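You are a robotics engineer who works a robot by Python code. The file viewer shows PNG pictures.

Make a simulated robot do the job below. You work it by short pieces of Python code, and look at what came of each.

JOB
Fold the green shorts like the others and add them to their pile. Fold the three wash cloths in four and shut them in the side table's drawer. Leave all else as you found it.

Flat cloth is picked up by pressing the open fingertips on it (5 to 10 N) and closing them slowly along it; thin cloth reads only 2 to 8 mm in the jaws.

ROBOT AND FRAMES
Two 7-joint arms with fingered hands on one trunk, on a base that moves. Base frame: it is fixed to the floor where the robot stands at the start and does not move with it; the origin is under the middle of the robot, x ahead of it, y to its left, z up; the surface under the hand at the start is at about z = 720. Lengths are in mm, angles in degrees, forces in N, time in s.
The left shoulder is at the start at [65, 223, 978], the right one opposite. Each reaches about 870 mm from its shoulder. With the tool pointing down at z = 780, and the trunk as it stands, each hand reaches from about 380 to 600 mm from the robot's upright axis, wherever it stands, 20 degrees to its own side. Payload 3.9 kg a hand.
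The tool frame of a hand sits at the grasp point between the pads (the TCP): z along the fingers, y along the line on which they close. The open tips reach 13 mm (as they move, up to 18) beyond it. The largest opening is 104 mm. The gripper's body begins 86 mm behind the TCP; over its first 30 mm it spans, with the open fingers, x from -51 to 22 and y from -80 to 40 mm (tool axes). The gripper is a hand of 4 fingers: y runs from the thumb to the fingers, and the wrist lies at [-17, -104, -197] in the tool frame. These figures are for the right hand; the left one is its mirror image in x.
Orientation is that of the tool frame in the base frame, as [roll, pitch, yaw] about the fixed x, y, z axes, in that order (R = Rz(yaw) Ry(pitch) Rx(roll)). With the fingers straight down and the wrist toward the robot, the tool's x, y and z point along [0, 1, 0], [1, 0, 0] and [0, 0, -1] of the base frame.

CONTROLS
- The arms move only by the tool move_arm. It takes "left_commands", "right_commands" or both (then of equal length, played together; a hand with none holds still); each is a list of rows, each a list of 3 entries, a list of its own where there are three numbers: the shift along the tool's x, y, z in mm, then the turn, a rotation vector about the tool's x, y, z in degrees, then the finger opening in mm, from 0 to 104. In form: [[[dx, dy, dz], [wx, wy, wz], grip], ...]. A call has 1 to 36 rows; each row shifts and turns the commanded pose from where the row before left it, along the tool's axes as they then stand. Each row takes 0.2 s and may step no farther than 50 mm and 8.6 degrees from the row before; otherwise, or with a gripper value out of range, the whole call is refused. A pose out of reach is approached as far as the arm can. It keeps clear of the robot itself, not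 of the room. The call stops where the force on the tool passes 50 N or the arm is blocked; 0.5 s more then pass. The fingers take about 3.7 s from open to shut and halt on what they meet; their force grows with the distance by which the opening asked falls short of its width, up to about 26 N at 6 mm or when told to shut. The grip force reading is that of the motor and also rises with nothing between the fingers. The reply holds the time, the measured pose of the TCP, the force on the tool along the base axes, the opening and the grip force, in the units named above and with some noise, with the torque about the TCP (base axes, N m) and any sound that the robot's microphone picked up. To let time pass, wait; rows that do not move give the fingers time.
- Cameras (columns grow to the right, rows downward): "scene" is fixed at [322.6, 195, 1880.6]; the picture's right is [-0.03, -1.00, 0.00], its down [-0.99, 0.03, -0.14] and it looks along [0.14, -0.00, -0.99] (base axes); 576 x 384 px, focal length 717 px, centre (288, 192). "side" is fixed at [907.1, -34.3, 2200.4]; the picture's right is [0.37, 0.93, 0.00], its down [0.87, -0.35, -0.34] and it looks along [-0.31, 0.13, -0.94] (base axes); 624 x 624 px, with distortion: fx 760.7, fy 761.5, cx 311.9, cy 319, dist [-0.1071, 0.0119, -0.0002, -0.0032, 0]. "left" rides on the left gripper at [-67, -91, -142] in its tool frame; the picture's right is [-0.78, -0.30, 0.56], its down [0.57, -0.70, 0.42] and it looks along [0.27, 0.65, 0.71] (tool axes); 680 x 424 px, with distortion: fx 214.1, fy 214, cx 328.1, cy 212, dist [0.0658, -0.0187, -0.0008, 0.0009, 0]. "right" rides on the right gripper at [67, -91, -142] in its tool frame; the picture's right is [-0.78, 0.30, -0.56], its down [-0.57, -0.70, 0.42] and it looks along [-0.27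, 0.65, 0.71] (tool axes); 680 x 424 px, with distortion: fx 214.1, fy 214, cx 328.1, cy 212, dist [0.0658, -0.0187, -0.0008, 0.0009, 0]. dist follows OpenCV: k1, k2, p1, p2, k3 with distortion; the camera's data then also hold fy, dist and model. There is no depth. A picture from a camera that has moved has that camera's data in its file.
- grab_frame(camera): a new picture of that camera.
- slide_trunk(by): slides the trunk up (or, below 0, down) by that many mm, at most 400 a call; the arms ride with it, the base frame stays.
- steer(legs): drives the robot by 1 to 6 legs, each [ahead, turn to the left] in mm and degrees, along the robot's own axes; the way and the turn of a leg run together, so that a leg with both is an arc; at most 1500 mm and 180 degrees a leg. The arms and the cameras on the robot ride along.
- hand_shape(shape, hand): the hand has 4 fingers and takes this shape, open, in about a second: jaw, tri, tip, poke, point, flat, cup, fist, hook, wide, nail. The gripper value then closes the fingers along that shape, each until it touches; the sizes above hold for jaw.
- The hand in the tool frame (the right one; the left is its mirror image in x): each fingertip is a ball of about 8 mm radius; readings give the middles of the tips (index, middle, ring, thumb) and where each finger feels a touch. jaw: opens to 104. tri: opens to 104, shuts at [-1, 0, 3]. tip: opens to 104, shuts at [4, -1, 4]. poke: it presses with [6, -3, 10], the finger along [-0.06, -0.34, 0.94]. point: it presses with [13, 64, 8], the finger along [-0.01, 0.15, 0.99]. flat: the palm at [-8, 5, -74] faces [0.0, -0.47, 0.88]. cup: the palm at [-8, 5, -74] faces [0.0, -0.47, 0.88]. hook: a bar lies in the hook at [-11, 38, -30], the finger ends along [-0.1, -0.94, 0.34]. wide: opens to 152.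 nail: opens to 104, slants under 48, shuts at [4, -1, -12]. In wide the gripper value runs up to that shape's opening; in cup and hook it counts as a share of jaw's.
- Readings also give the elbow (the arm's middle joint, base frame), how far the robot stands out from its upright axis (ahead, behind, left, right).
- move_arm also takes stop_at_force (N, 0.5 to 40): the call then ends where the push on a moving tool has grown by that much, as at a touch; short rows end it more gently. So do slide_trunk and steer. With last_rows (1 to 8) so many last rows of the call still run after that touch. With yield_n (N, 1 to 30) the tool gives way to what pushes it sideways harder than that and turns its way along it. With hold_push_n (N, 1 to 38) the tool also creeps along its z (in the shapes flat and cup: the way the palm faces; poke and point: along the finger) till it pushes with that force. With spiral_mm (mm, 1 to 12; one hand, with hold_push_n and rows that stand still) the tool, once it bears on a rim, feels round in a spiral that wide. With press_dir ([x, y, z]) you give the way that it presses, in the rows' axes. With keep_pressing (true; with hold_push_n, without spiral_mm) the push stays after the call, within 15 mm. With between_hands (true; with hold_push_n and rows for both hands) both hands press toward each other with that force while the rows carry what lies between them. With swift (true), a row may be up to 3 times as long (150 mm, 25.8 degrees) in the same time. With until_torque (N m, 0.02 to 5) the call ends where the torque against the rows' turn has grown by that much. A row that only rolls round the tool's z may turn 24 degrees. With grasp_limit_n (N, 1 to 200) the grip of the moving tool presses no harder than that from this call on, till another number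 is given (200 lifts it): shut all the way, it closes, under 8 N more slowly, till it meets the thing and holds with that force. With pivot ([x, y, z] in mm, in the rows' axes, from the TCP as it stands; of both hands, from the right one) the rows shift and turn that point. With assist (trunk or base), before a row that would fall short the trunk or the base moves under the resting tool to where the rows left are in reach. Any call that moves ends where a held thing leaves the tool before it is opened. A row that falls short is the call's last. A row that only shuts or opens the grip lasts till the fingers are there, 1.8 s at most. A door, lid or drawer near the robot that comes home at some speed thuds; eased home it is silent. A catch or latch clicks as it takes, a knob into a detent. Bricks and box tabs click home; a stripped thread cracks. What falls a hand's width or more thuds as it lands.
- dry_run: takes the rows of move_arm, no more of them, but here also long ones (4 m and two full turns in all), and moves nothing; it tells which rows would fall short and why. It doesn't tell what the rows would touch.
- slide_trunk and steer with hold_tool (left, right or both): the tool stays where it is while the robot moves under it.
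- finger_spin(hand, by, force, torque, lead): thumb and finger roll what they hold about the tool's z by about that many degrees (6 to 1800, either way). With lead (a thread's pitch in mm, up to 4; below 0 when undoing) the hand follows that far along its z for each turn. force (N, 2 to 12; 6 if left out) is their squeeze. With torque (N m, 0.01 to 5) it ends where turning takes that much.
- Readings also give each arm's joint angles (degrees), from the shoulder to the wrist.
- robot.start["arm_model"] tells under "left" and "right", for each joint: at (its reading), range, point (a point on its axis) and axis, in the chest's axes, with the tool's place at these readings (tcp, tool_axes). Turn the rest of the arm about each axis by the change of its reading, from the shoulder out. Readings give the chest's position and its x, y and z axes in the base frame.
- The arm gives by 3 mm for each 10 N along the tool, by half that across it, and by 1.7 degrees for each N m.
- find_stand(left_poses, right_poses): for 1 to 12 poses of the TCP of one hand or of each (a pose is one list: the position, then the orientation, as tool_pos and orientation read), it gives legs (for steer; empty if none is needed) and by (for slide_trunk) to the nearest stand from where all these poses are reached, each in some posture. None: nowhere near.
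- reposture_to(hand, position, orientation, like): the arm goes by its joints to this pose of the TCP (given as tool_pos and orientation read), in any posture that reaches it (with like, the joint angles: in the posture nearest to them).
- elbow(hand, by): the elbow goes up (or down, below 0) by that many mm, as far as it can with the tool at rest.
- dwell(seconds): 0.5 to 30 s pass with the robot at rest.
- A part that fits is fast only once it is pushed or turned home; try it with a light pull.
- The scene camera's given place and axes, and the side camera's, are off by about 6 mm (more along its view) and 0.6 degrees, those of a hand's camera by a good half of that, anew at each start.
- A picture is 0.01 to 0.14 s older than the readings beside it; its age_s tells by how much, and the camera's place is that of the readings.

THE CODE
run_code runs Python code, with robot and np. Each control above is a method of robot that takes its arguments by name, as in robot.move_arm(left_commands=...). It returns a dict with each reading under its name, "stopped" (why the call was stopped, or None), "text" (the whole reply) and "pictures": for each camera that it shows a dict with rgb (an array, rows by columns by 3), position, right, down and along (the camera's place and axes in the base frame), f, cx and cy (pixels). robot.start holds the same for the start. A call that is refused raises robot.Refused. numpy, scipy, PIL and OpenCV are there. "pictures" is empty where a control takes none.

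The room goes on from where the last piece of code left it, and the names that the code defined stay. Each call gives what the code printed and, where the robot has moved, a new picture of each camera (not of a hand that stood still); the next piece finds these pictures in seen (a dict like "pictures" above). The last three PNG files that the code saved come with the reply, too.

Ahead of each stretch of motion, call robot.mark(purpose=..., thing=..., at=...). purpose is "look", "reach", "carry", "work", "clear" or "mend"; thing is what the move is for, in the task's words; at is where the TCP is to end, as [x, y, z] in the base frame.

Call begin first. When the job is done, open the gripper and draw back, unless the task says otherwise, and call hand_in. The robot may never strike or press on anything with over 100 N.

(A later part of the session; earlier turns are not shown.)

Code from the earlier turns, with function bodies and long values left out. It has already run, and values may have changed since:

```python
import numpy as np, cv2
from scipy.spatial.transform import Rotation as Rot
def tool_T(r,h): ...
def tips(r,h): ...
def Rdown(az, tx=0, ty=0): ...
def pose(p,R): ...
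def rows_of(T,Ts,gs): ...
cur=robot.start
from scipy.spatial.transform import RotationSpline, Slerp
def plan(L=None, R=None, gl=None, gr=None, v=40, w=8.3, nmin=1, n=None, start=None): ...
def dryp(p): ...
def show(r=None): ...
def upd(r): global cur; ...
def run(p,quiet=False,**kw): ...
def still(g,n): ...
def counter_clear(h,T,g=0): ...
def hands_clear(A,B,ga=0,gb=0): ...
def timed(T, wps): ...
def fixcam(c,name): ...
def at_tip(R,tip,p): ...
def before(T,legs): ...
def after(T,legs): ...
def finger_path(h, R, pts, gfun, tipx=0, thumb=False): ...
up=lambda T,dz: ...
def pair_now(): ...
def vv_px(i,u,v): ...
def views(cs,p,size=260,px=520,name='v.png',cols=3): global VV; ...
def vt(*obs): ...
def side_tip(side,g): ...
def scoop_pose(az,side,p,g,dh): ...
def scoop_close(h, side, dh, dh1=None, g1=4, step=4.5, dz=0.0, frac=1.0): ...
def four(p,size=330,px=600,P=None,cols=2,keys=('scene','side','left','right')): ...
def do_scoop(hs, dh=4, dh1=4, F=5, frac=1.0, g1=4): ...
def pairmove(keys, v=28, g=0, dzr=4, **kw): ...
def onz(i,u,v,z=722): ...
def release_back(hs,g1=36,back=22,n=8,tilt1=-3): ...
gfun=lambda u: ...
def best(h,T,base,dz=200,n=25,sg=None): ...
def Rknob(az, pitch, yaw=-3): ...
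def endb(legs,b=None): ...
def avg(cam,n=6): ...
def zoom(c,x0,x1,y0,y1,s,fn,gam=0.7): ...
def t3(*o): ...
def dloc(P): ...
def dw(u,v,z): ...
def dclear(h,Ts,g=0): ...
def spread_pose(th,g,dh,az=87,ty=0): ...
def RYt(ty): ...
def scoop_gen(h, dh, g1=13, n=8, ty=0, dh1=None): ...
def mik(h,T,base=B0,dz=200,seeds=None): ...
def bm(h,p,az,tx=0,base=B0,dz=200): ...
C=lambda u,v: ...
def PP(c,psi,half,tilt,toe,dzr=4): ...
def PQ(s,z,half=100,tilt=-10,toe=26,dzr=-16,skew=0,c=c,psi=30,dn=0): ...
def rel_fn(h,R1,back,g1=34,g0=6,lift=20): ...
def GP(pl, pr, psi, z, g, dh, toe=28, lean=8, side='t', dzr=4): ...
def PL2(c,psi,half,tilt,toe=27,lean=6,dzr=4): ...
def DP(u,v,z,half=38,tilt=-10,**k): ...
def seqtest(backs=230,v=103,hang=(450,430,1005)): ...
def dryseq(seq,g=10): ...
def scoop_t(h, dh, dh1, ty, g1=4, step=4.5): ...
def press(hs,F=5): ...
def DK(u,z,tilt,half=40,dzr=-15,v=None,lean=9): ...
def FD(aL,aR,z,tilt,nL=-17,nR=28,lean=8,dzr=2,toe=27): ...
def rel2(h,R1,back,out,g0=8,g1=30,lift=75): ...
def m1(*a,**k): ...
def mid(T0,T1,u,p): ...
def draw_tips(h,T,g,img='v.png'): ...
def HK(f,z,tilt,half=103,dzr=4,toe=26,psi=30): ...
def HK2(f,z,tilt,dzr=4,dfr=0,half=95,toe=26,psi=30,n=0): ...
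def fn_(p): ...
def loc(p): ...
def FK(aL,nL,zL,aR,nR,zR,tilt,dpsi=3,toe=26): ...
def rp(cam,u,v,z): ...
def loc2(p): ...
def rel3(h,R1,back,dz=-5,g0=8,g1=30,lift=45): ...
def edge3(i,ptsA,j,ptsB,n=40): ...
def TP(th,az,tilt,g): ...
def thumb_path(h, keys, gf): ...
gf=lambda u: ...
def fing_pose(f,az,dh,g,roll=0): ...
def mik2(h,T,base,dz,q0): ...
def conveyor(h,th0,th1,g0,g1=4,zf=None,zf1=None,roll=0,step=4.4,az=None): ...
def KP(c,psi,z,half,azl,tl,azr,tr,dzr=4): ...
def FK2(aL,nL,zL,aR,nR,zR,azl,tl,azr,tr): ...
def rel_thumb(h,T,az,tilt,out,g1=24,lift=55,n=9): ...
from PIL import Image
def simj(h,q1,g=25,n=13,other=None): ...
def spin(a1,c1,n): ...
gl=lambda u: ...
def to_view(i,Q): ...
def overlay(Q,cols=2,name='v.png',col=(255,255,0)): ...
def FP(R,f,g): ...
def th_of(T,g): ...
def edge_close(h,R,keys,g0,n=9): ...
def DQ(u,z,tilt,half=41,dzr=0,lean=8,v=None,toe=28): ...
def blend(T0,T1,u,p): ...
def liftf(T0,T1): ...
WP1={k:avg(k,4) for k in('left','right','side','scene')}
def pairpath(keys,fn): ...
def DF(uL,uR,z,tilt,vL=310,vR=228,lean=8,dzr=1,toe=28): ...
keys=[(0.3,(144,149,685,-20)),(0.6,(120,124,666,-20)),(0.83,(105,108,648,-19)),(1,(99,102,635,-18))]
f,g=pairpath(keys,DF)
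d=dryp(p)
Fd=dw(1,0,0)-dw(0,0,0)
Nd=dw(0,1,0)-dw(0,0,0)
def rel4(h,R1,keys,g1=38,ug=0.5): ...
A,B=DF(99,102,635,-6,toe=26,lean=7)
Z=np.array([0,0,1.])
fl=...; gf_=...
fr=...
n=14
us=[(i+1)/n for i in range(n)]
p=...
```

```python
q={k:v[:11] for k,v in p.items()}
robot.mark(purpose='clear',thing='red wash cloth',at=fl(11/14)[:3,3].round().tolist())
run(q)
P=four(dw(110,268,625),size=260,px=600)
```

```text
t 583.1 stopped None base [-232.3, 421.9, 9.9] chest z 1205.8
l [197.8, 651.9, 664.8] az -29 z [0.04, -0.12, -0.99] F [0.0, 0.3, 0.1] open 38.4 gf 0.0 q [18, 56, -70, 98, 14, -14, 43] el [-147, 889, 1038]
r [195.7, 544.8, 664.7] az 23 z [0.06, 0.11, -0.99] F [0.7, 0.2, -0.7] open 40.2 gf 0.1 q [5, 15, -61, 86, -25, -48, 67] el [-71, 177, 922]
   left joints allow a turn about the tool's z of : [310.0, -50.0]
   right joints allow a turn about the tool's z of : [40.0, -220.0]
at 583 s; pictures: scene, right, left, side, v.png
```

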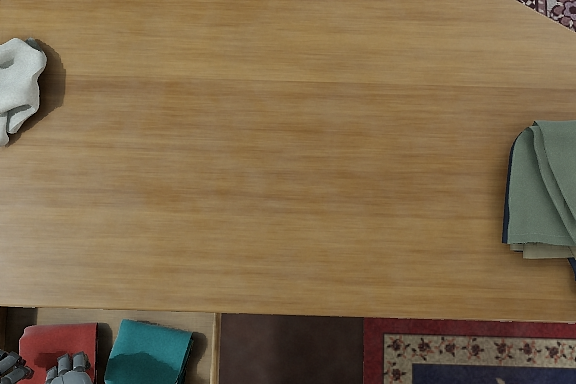

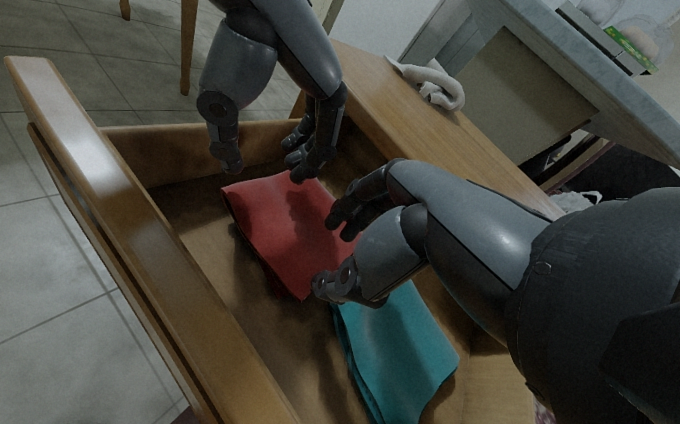

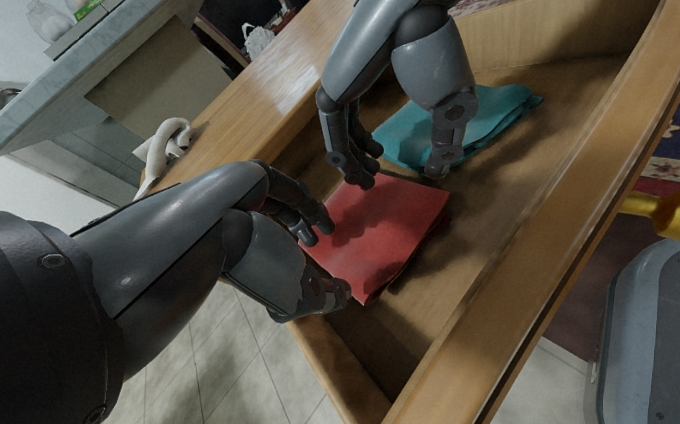

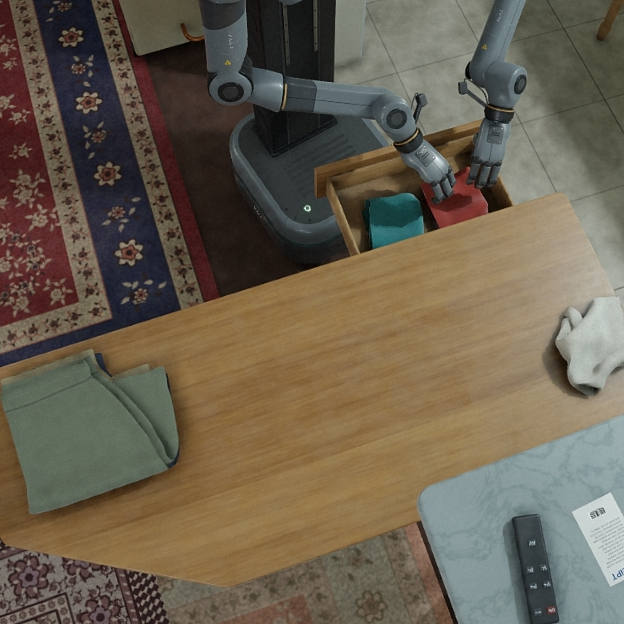

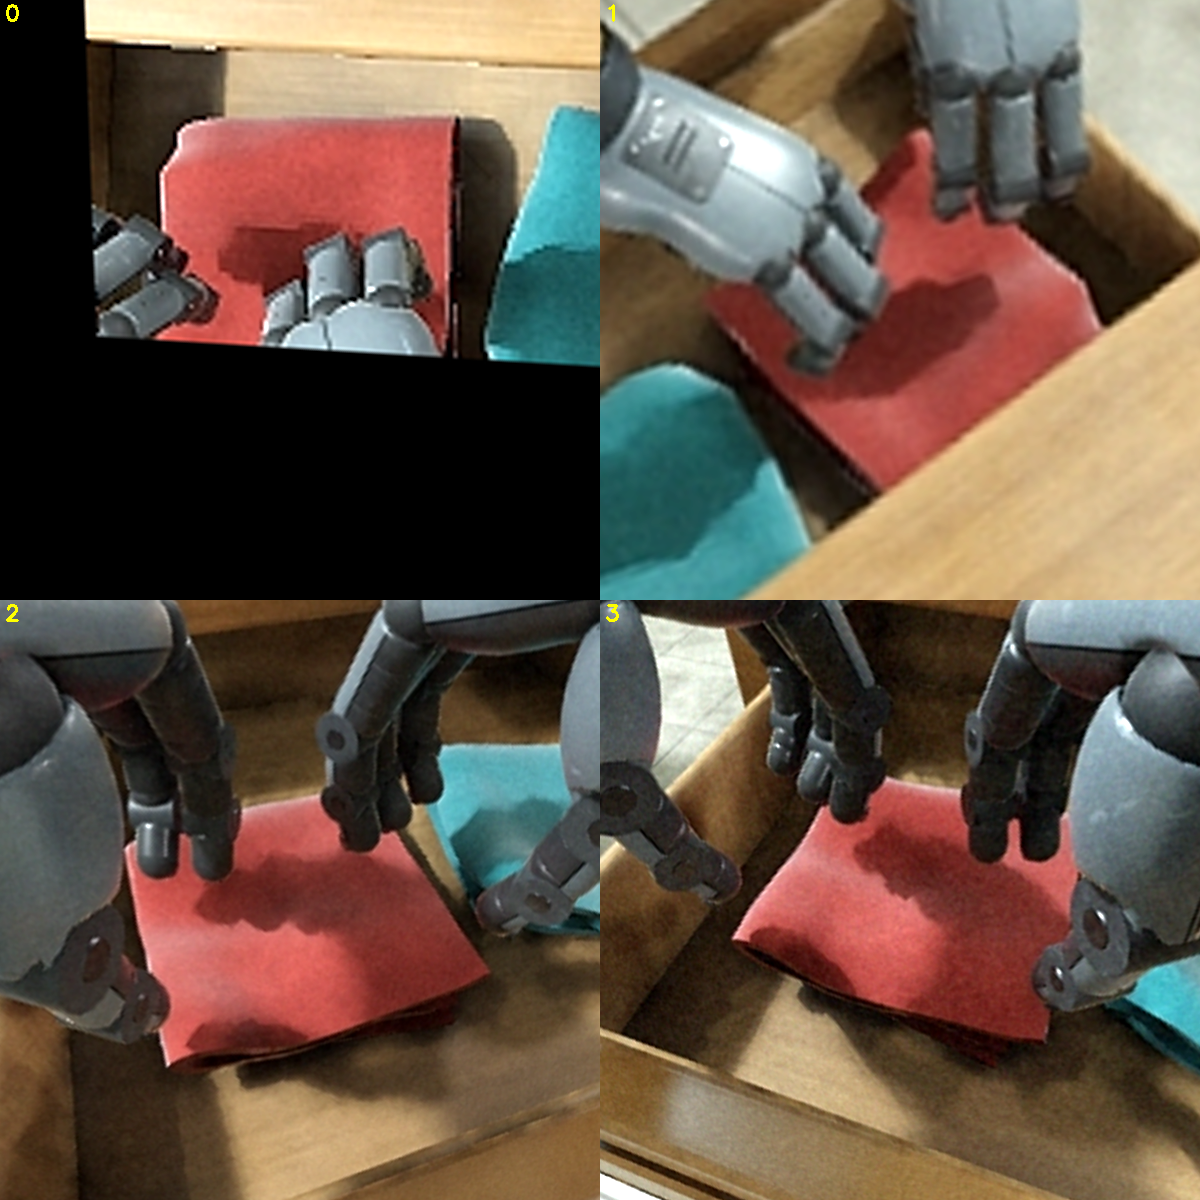

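```python
for o in[((1,706,298),(2,490,975)),((1,706,298),(3,1048,1040)),((1,920,130),(2,170,1062)),((1,920,130),(3,733,938))]:
    q,e=vt(*o);print(dloc(q).round(),e)
WP2={k:avg(k,6) for k in('left','right','side','scene')}
views([fixcam(WP2['scene'],'scene'),fixcam(WP2['side'],'side'),fixcam(WP1['left'],'left'),fixcam(WP1['right'],'right'),fixcam(WP2['left'],'left'),fixcam(WP2['right'],'right')],(690,690,735),size=300,px=600,cols=3)
```

```text
[ 53. 207. 619.] [0.5 0.5]
[ 60. 200. 636.] [1.1 1.1]
[ 51. 332. 630.] [2.2 2.2]
[ 59. 320. 643.] [3.8 3.8]
at 583 s; pictures: v.png
```

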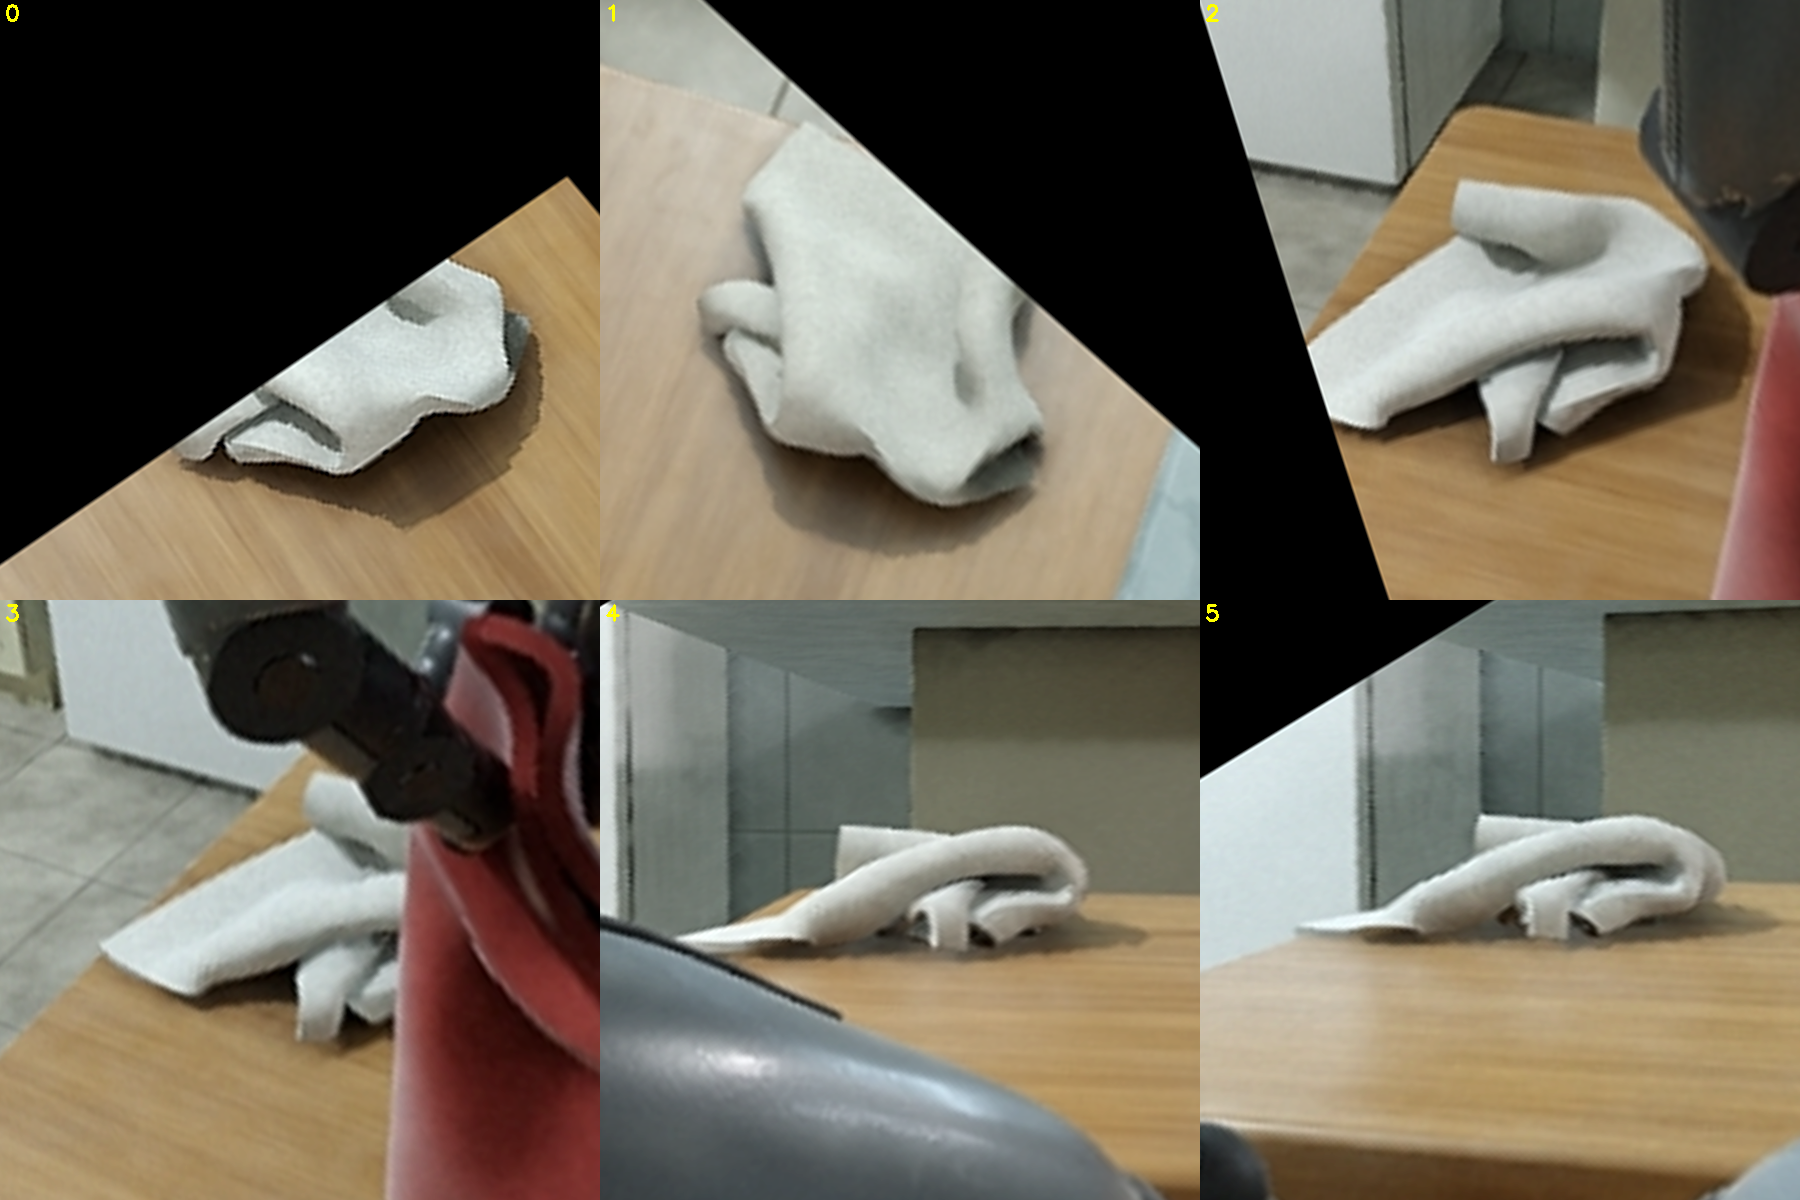

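```python
print('C1',vt((1,803,122),(3,100,947)),vt((1,803,122),(5,1298,928)),onz(1,803,122,724))
print('bend',vt((1,746,196),(2,1380,425)),onz(1,746,196,724),onz(2,1380,425,722))
print('left edge side',onz(1,603,63,717),onz(1,780,118,717))
print('left edge Lcam',onz(2,1312,338,717),onz(2,1452,118,717),'Rcam',onz(3,2,1050,717),onz(3,300,762,717))
print('hem L',onz(2,1310,347,724),onz(2,1455,238,730),'R',onz(3,200,885,724),onz(3,310,830,728))
print('tube end',onz(2,1458,182,765),'stub',vt((1,702,315),(2,1510,460)),vt((1,724,337),(2,1560,434)))
```

```text
C1 (array([615.7, 765.8, 739.4]), array([6., 6.])) (array([614.3, 772.1, 730.7]), array([4.8, 4.8])) [611.2 781.1 724. ]
bend (array([597.8, 723.4, 733. ]), array([2.6, 2.6])) [596. 731. 724.] [606.1 724.8 722. ]
left edge side [498.4 790.  717. ] [597.6 784.  717. ]
left edge Lcam [658.2 779.9 717. ] [883.4 772.4 717. ] Rcam [556.1 776.4 717. ] [841.8 758.  717. ]
hem L [644.9 774.6 724. ] [740.3 728.2 730. ] R [693.5 749.3 724. ] [759.1 715.  728. ]
tube end [743.1 726.4 765. ] stub (array([596.1, 660.1, 726.2]), array([1.6, 1.6])) (array([611.4, 644.3, 733.8]), array([1.8, 1.8]))
at 583 s; pictures: none, as the robot has not moved
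```

```python
for b,dz in (((-20,440,0),226),((-20,440,0),100),((-30,470,15),226),((-30,470,15),100),((-30,500,20),150),((-10,560,20),150),((-10,560,20),226),((0,620,15),226),((0,620,0),226),((0,700,0),226)):
    print(b,dz,[m1('left',TP((594,796,712),az,t,10),b,dz) for az in(-45,-58,-70) for t in(-22,-42)])
```

```text
(-20, 440, 0) 226 [56, 29, 32, -99, -99, -99]
(-20, 440, 0) 100 [61, 55, 53, 42, 42, 12]
(-30, 470, 15) 226 [-1, -99, -99, -99, -99, -99]
(-30, 470, 15) 100 [63, 53, 50, 30, -99, -99]
(-30, 500, 20) 150 [53, 41, 18, -99, -99, -99]
(-10, 560, 20) 150 [58, 47, 50, 38, 29, -99]
(-10, 560, 20) 226 [46, 26, -99, -99, -99, -99]
(0, 620, 15) 226 [55, 42, 48, 30, 29, -99]
(0, 620, 0) 226 [59, 50, 63, 49, 58, 40]
(0, 700, 0) 226 [66, 49, 64, 47, 57, 46]
at 583 s; pictures: none, as the robot has not moved
```

```python
legs=[(209,-10)];bN=after(np.eye(4),legs)[1];print(np.round(bN,1))
TLf=TP((575,812,790),-55,-20,44);TRf=pose((330,330,840),Rdown(38,-40))
dzt=-90
TL=up(before(TLf,legs),-dzt);TR=up(before(TRf,legs),-dzt)
bc=tuple(cur['robot x, y, heading']);print(TL[:3,3].round(),TR[:3,3].round(),mik('left',TL,bc,226),mik('right',TR,bc,226),m1('left',TP((594,796,712),-58,-45,10),bN,226+dzt))
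A,B=tool_T(cur,'left'),tool_T(cur,'right')
f=timed(A,[(0.3,blend(A,TL,0.2,A[:3,3]+[12,14,85])),(1,TL)]);g=timed(B,[(0.3,blend(B,TR,0.15,B[:3,3]+[6,-25,85])),(1,TR)])
p=plan(L=f,R=g,gl=44,gr=44,v=45);d=dryp(p);print(d)
us=np.linspace(0,1,15);print(dclear('left',[f(u) for u in us],44),dclear('right',[g(u) for u in us],44),min(hands_clear(f(u),g(u),44,44) for u in us))
```

```text
[-24.3 439.7  -0.1]
[313. 873. 893.] [136. 375. 930.] (55, [21, 59, -14, 81, 109, -60, -61]) (7, [-31, 77, -20, 137, -100, -13, 146]) 35
(13, 'every row is in reach')
{'top': 66, 'rwall': 289, 'lwall': 24, 'front': 41, 'panel': 39} {'top': 61, 'rwall': 161, 'lwall': 126, 'front': 44, 'panel': 42} 37.12385579051042
at 583 s; pictures: scene, side
```

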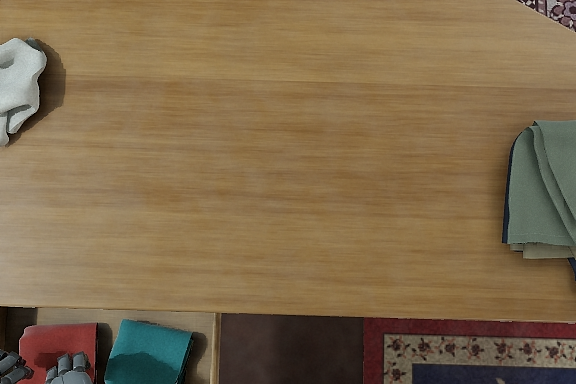

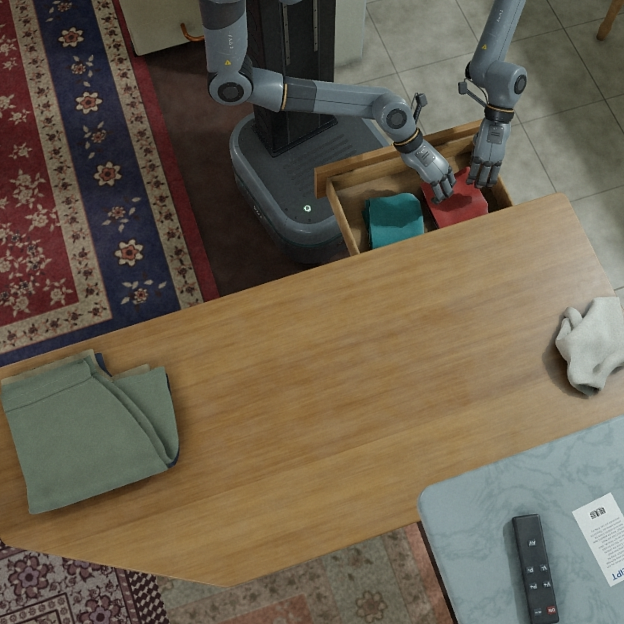

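```python
TRf=pose((450,340,790),Rdown(38,-25));TR=up(before(TRf,legs),-dzt);print(TR[:3,3].round(),mik('right',TR,bc,226))
g=timed(B,[(0.3,blend(B,TR,0.2,B[:3,3]+[8,-25,85])),(1,TR)])
p=plan(L=f,R=g,gl=44,gr=44,v=45);d=dryp(p);print(d,dclear('right',[g(u) for u in us],44))
if 'every' in d[1]:
    robot.mark(purpose='reach',thing='white wash cloth',at=TLf[:3,3].round().tolist())
    run(p)
    P=four(dw(120,190,615),size=420,px=700,keys=('side','right'))
    r=robot.steer(legs=[[209,-10]]);upd(r);show()
    Image.open('v.png').save('a.png')
    P=four((620,750,730),size=300,px=600,keys=('side','left','right'),cols=3)
```

```text
[252. 406. 880.] (23, [79, 77, -124, 121, -55, -30, 141])
(13, 'every row is in reach') {'top': 63, 'rwall': 161, 'lwall': 126, 'front': 44, 'panel': 42}
t 586.2 stopped None base [-232.3, 421.9, 9.9] chest z 1205.5
l [313.1, 873.2, 892.4] az -45 z [0.24, -0.24, -0.94] F [0.1, 0.3, -0.3] open 43.0 gf 0.0 q [73, 78, -118, 76, 22, 45, 56] el [-74, 925, 1231]
r [252.7, 406.5, 881.4] az 48 z [0.28, 0.31, -0.91] F [0.5, 0.1, -0.8] open 43.4 gf 0.2 q [2, 62, -45, 130, 1, -26, 46] el [-48, -20, 1052]
   left joints allow a turn about the tool's z of : [360.0, -40.0]
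   right joints allow a turn about the tool's z of : [110.0, -240.0]
t 588.4 stopped None base [-16.3, 440.0, 0.2] chest z 1205.4
l [593.0, 789.4, 892.5] az -55 z [0.2, -0.28, -0.94] F [0.1, 0.6, -0.2] open 43.0 gf 0.1 q [72, 78, -118, 76, 22, 45, 56] el [222, 908, 1231]
r [452.5, 341.1, 881.1] az 38 z [0.33, 0.26, -0.91] F [1.1, -0.1, -0.9] open 43.4 gf 0.1 q [2, 62, -45, 130, 1, -26, 46] el [84, -27, 1051]
at 588 s; pictures: scene, right, left, side, a.png, v.png
```

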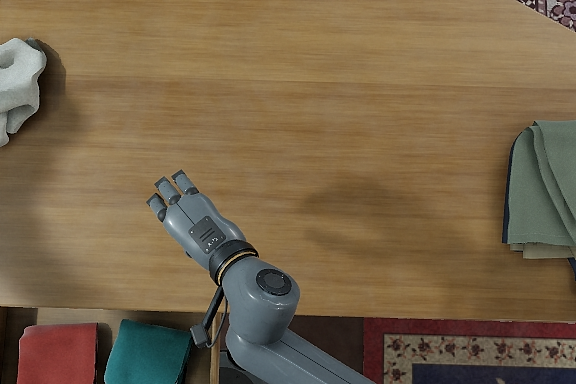

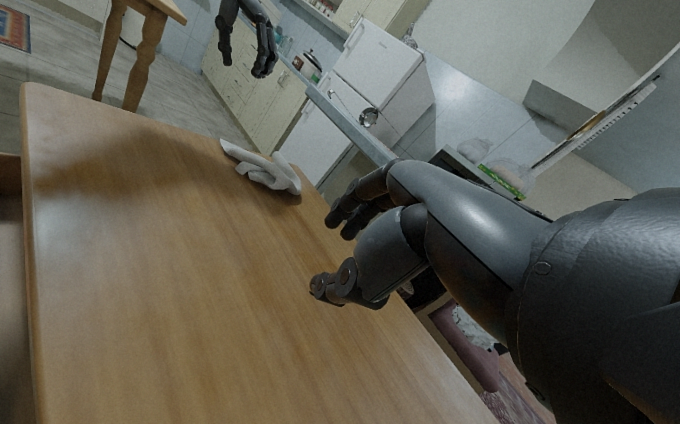

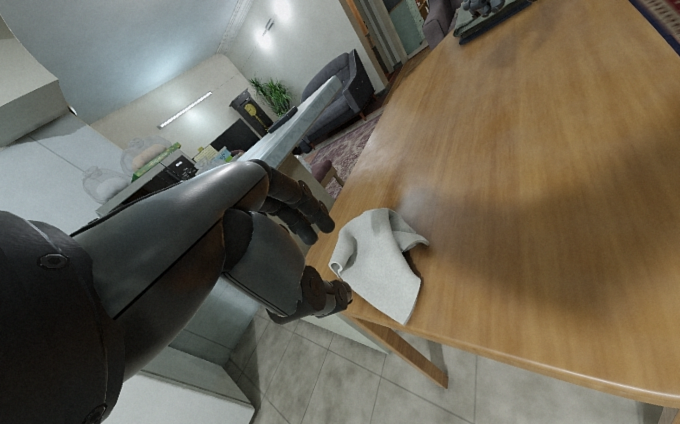

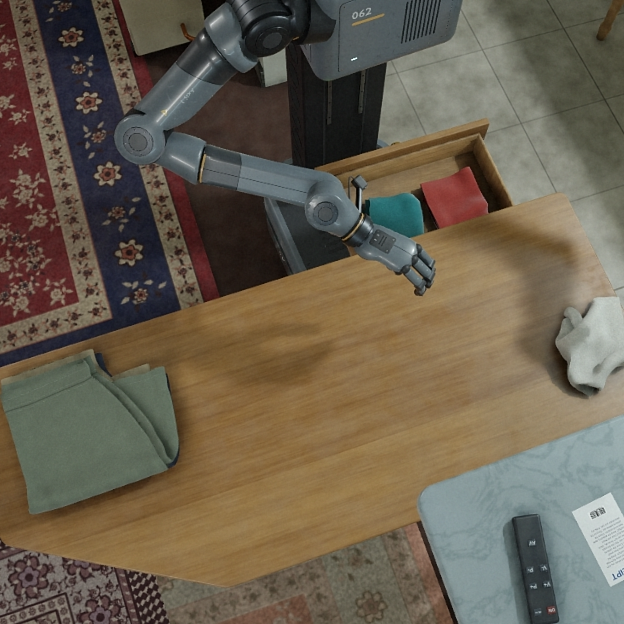

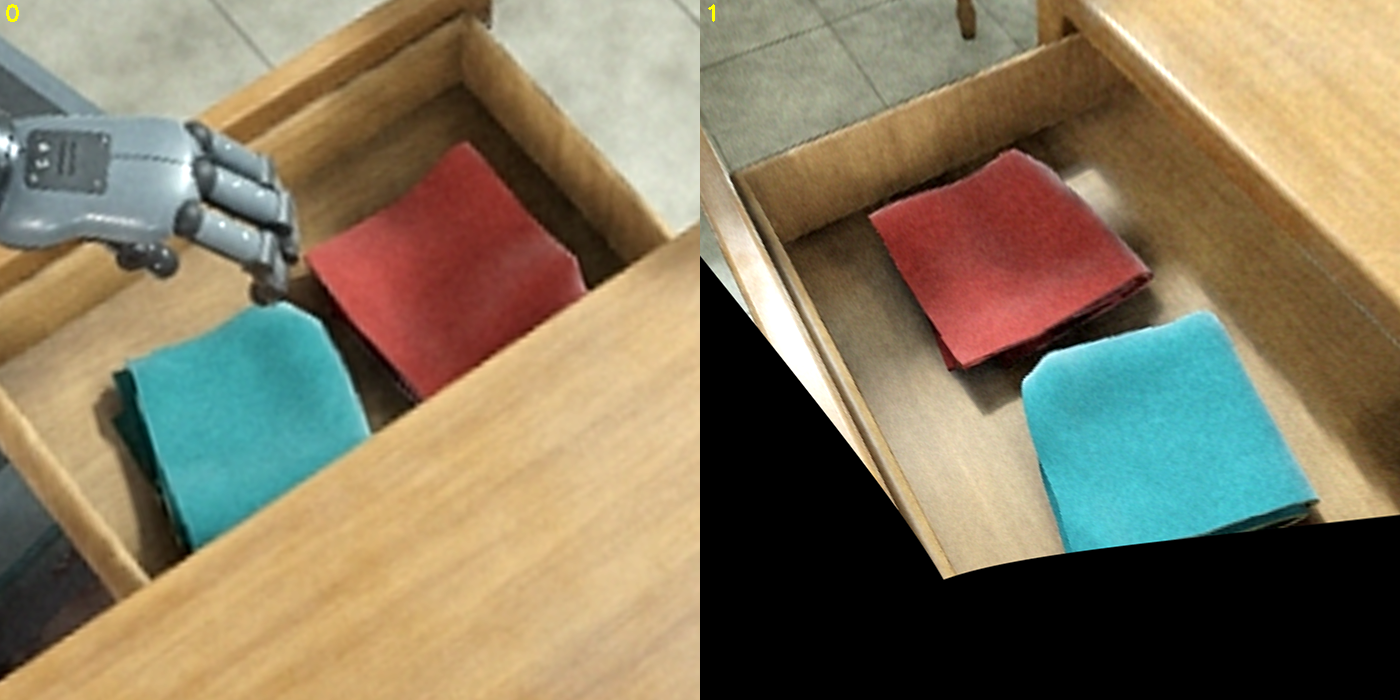

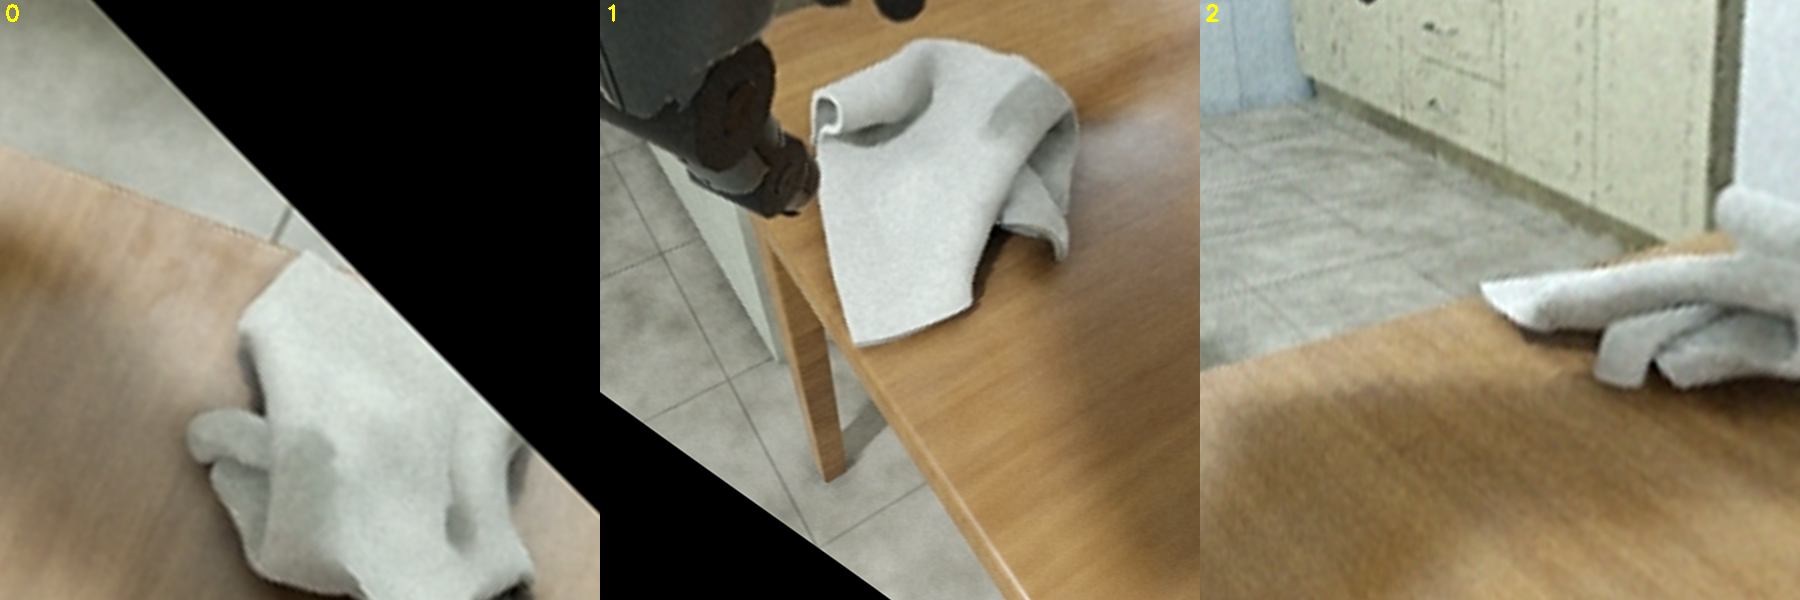

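```python
W0={k:avg(k,4) for k in('left',)}
robot.mark(purpose='reach',thing='white wash cloth',at=[593,789,802])
r=robot.slide_trunk(by=-90);upd(r);show()
P={k:avg(k,4) for k in('side','left','right')}
views([fixcam(P['side'],'side'),fixcam(P['left'],'left'),fixcam(W0['left'],'left')],(620,760,728),size=220,px=600,cols=3)
```

```text
t 590.1 stopped None base [-16.3, 440.0, 0.2] chest z 1115.4
l [593.6, 789.0, 802.6] az -55 z [0.2, -0.28, -0.94] F [0.1, 0.4, -0.4] open 43.0 gf 0.1 q [72, 78, -117, 76, 22, 45, 56] el [222, 908, 1140]
r [453.2, 341.0, 791.3] az 38 z [0.33, 0.26, -0.91] F [1.4, -0.1, -1.0] open 43.4 gf 0.1 q [2, 62, -45, 130, 1, -26, 46] el [84, -27, 961]
at 590 s; pictures: scene, right, left, side, v.png
```

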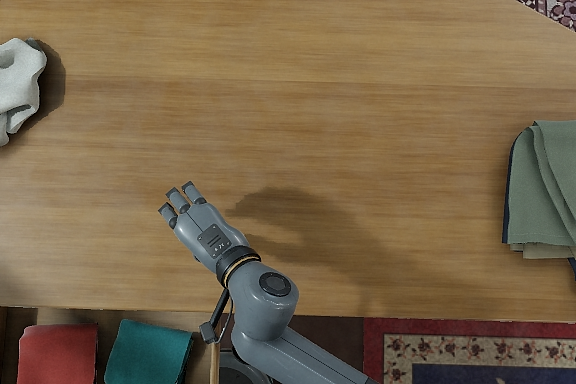

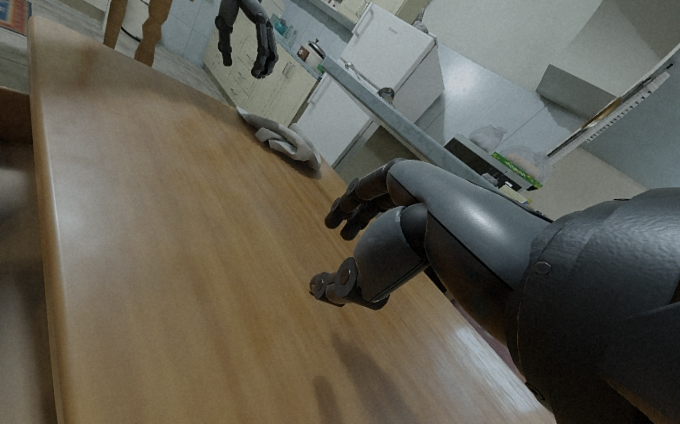

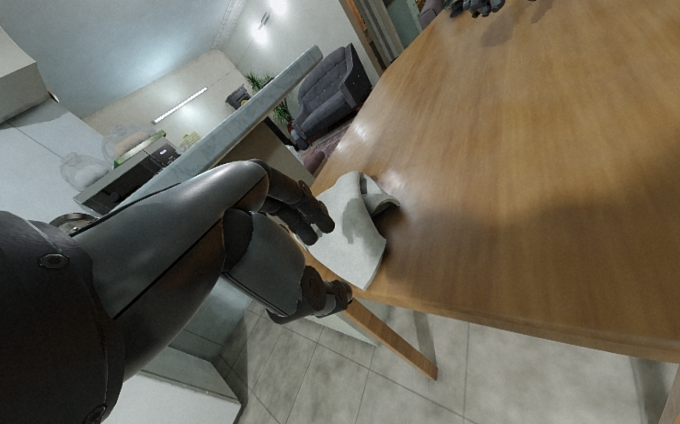

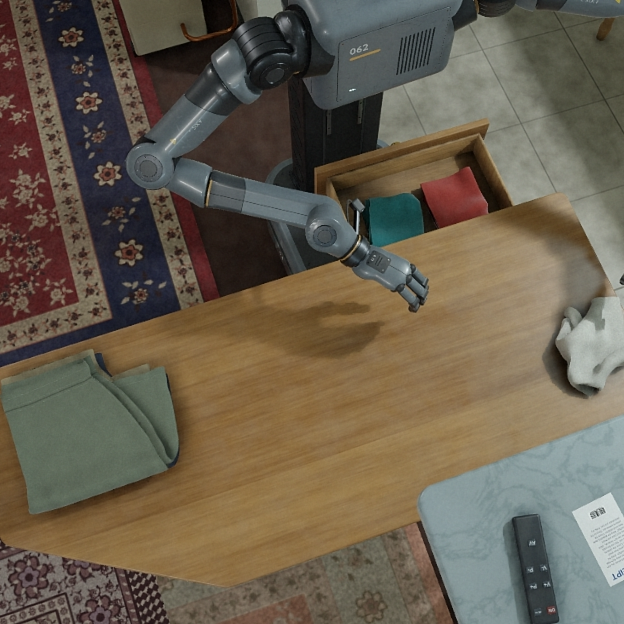

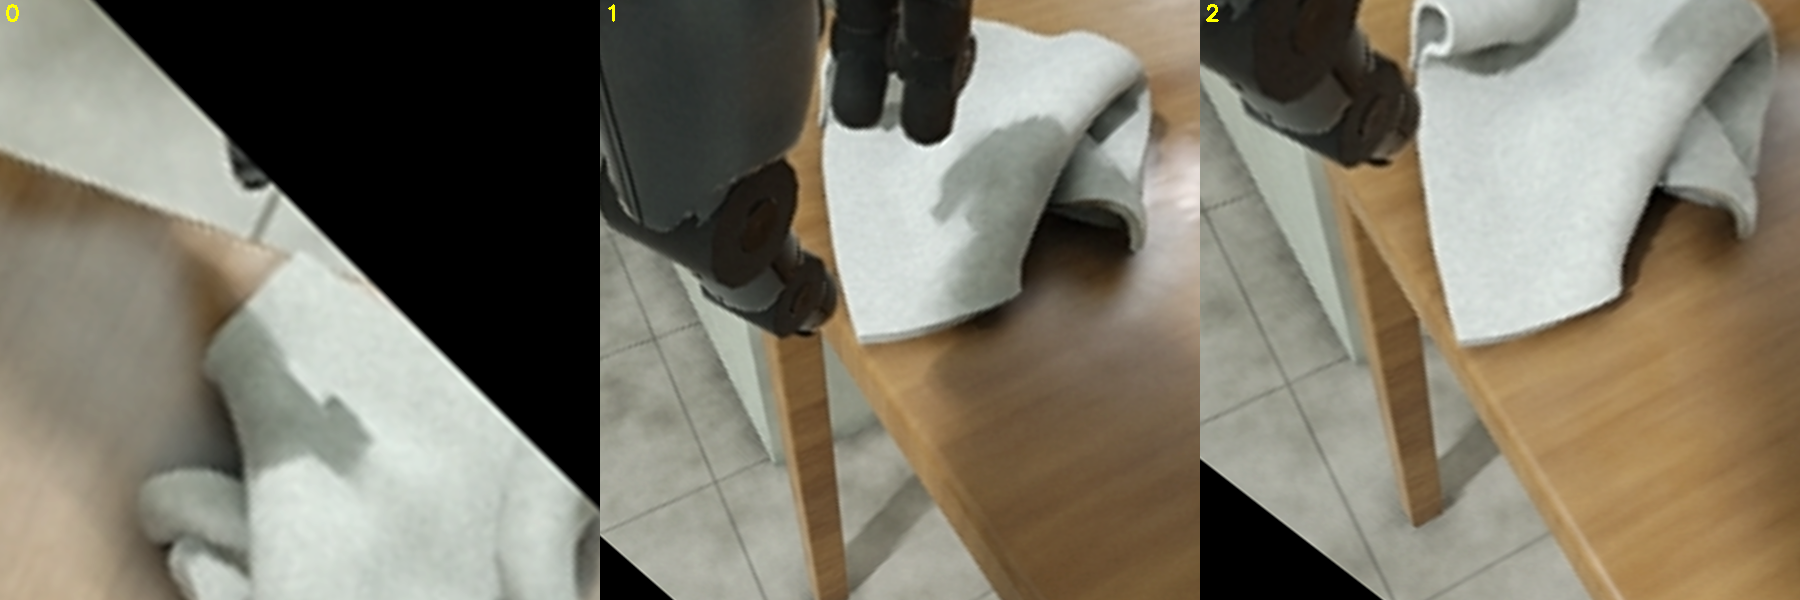

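```python
print('C1',vt((1,860,339),(2,1459,342)),onz(1,860,339,724).round(1),onz(2,1459,342,724).round(1),onz(0,302,252,724).round(1))
print('bend',vt((1,1021,290),(2,1621,293)),onz(1,1021,290,724).round(1))
print('hem',onz(1,836,260,724).round(1),onz(1,822,150,728).round(1))
print('slab lower edge',onz(1,832,345,699).round(1),onz(1,1008,597,699).round(1),onz(2,1440,345,699).round(1),onz(2,1595,597,699).round(1))
print('top edge',onz(1,885,385,718).round(1),onz(1,1030,572,718).round(1),onz(2,1520,460,718).round(1),onz(2,1615,595,718).round(1))
print(tips(cur,'left').round())
```

```text
C1 (array([614.9, 780.4, 723.2]), array([0.3, 0.3])) [614.2 780.5 724. ] [614.6 780.9 724. ] [613.2 781.7 724. ]
bend (array([595.8, 723.7, 733.9]), array([0., 0.])) [603.5 715.9 724. ]
hem [656.8 766.9 724. ] [726.9 735.9 728. ]
slab lower edge [638.3 780.6 699. ] [521.2 784.9 699. ] [631.6 780.6 699. ] [519.5 786.6 699. ]
top edge [595.8 781.4 718. ] [517.9 782.4 718. ] [566.5 785.9 718. ] [513.  785.8 718. ]
[[604. 760. 809.]
 [619. 771. 809.]
 [635. 784. 813.]
 [578. 811. 790.]]
at 590 s; pictures: none, as the robot has not moved
```

```python
azw=-60;g0=45;f0=np.array([631.5,747,731.5])
T1=fing_pose(f0+[0,0,9],azw,24,g0);T2=fing_pose(f0+[0,0,-3],azw,24,g0);print(th_of(T1,g0).round(1),th_of(T2,g0).round(1),counter_clear('left',T1,g0))
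p=plan(L=[T1],gl=g0,n=6);d=dryp(p);print(d)
print(robot.dry_run(left_commands=rows_of(tool_T(cur,'left'),[T1,T2,TP((603.5,795.5,715),azw,-47,4)],[g0,g0,0]))['text'].split('\n')[0])
if 'every' in d[1]:
    robot.mark(purpose='reach',thing='white wash cloth',at=T2[:3,3].round().tolist())
    run(p,quiet=True);print(cur['left_wrist_force'])
    run({'left_commands':rows_of(tool_T(cur,'left'),[fing_pose(f0+[0,0,z],azw,24,g0) for z in(6,3,1,-1,-3)],g0)},stop_at_force=2.0)
    print(tips(cur,'left').round(1))
    P=four((615,775,722),size=200,px=600,keys=('side','left','right'),cols=3)
```

```text
[602.9 796.5 716.5] [602.9 796.5 704.5] 220.71640918442893
(6, 'every row is in reach')
left hand would fall short: row 3 (row 3: the arm is stretched; short by 2.0 mm and 3.0 degrees; the last pose is in reach with the trunk moved by -150.0 mm; with assist the robot looks for a place from which the rows are in reach)
[0.3, 0.5, -0.4]
t 593.9 stopped stopped in row 5 (left hand): the force on the tool changed by as much as was asked; the commanded pose now lies on the row's line, as far along as the tool got base [-16.3, 440.0, 0.2] chest z 1115.3
l [616.2, 772.8, 724.0] az -60 z [0.2, -0.35, -0.91] F [0.4, 0.6, 1.1] open 44.5 gf 0.1 q [60, 60, -114, 51, 29, 57, 50] el [264, 866, 1057]
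r [453.2, 341.0, 790.8] az 38 z [0.33, 0.26, -0.91] F [1.2, 0.0, -0.8] open 43.4 gf 0.1 q [2, 62, -45, 130, 1, -26, 46] el [84, -27, 961]
   left joints allow a turn about the tool's z of : [20.0, -40.0]
   stopped in row 5 (left hand) : the force on the tool changed by as much as was asked; the commanded pose now lies on the row's line, as far along as the tool got
[[622.5 742.5 733.2]
 [639.9 753.4 732.7]
 [657.  764.5 736.2]
 [602.6 795.9 708.5]]
at 594 s; pictures: scene, left, side, v.png
```

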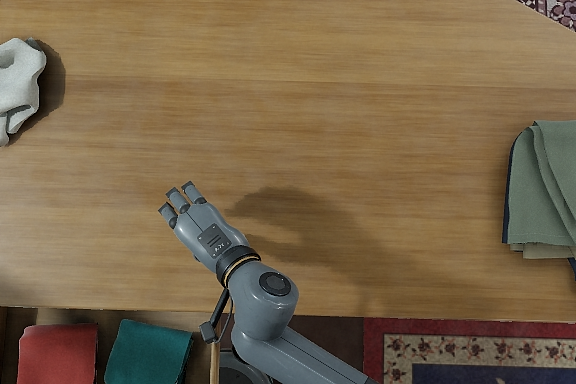

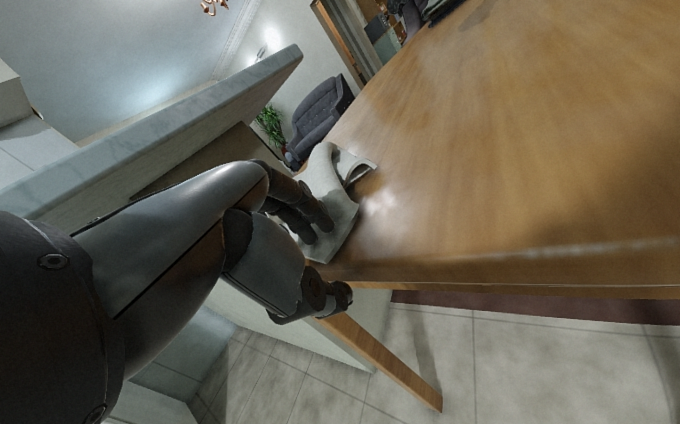

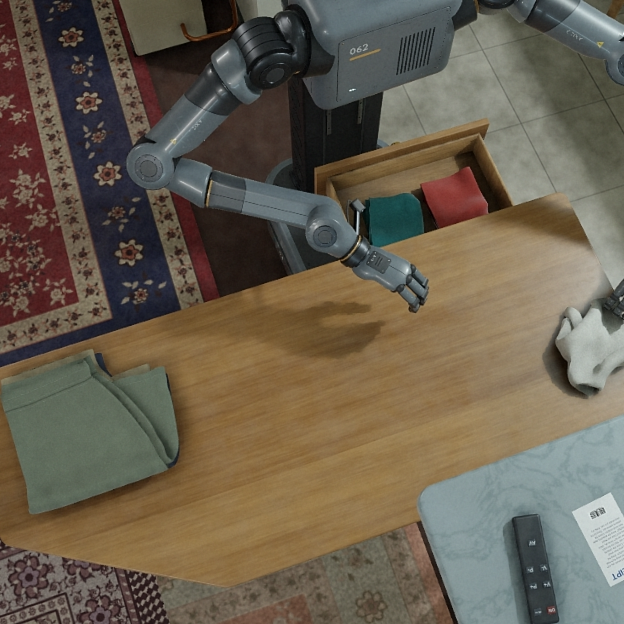

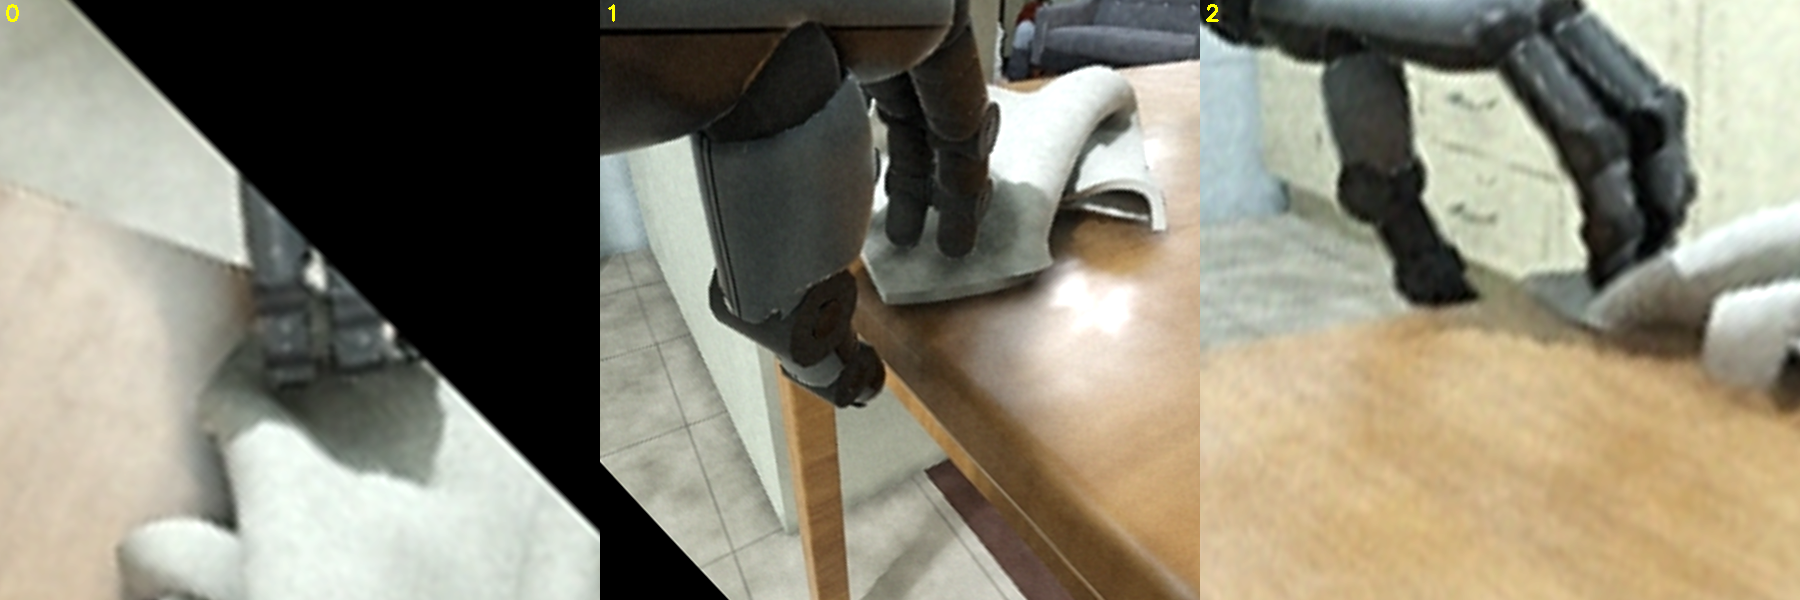

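```python
def conv2(h,az,th_xy,zs,zf,g0,n=10,roll=0):
    gs=np.linspace(g0,4,n+1);Ts=[]
    for g in gs:
        tz=np.interp(g,[k[0] for k in zs][::-1],[k[1] for k in zs][::-1])
        S=scoop_pose(az,'t',(0,0,0),g,zf-tz)@RYt(roll);Ts.append(at_tip(S[:3,:3],side_tip('t',g),(th_xy[0],th_xy[1],tz)))
    return {h+'_commands':rows_of(tool_T(cur,h),Ts,[g if g>=12 else 0 for g in gs])+still(0,5)},Ts
p,Ts=conv2('left',azw,(603,795.5),[(45,707),(32,708),(22,712),(12,716),(4,719.5)],731,45);d=dryp(p);print(d)
if 'every' in d[1]:
    robot.mark(purpose='reach',thing='white wash cloth',at=Ts[-1][:3,3].round().tolist())
    run(p);print(tips(cur,'left').round(1))
    P=four((612,785,725),size=200,px=600,keys=('side','left','right'),cols=3)
```

```text
(16, 'every row is in reach')
t 597.4 stopped None base [-16.3, 440.0, 0.2] chest z 1115.5
l [607.5, 787.5, 732.0] az -60 z [0.31, -0.53, -0.79] F [1.4, -1.4, 7.5] open 0.0 gf 25.9 q [51, 55, -108, 39, 37, 72, 45] el [254, 858, 1015]
r [452.7, 340.4, 791.2] az 38 z [0.33, 0.26, -0.91] F [1.2, -0.2, -0.9] open 43.4 gf 0.0 q [2, 62, -45, 130, 1, -26, 46] el [83, -27, 961]
   left_mean force : [0.35, -0.6, 4.56]
   right_mean force : [1.2, -0.07, -0.82]
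   left joints allow a turn about the tool's z of : [10.0, -60.0]
[[605.3 776.7 733.1]
 [620.2 786.6 731.1]
 [632.7 800.9 731.7]
 [606.4 791.9 722.8]]
at 597 s; pictures: scene, left, side, v.png
```

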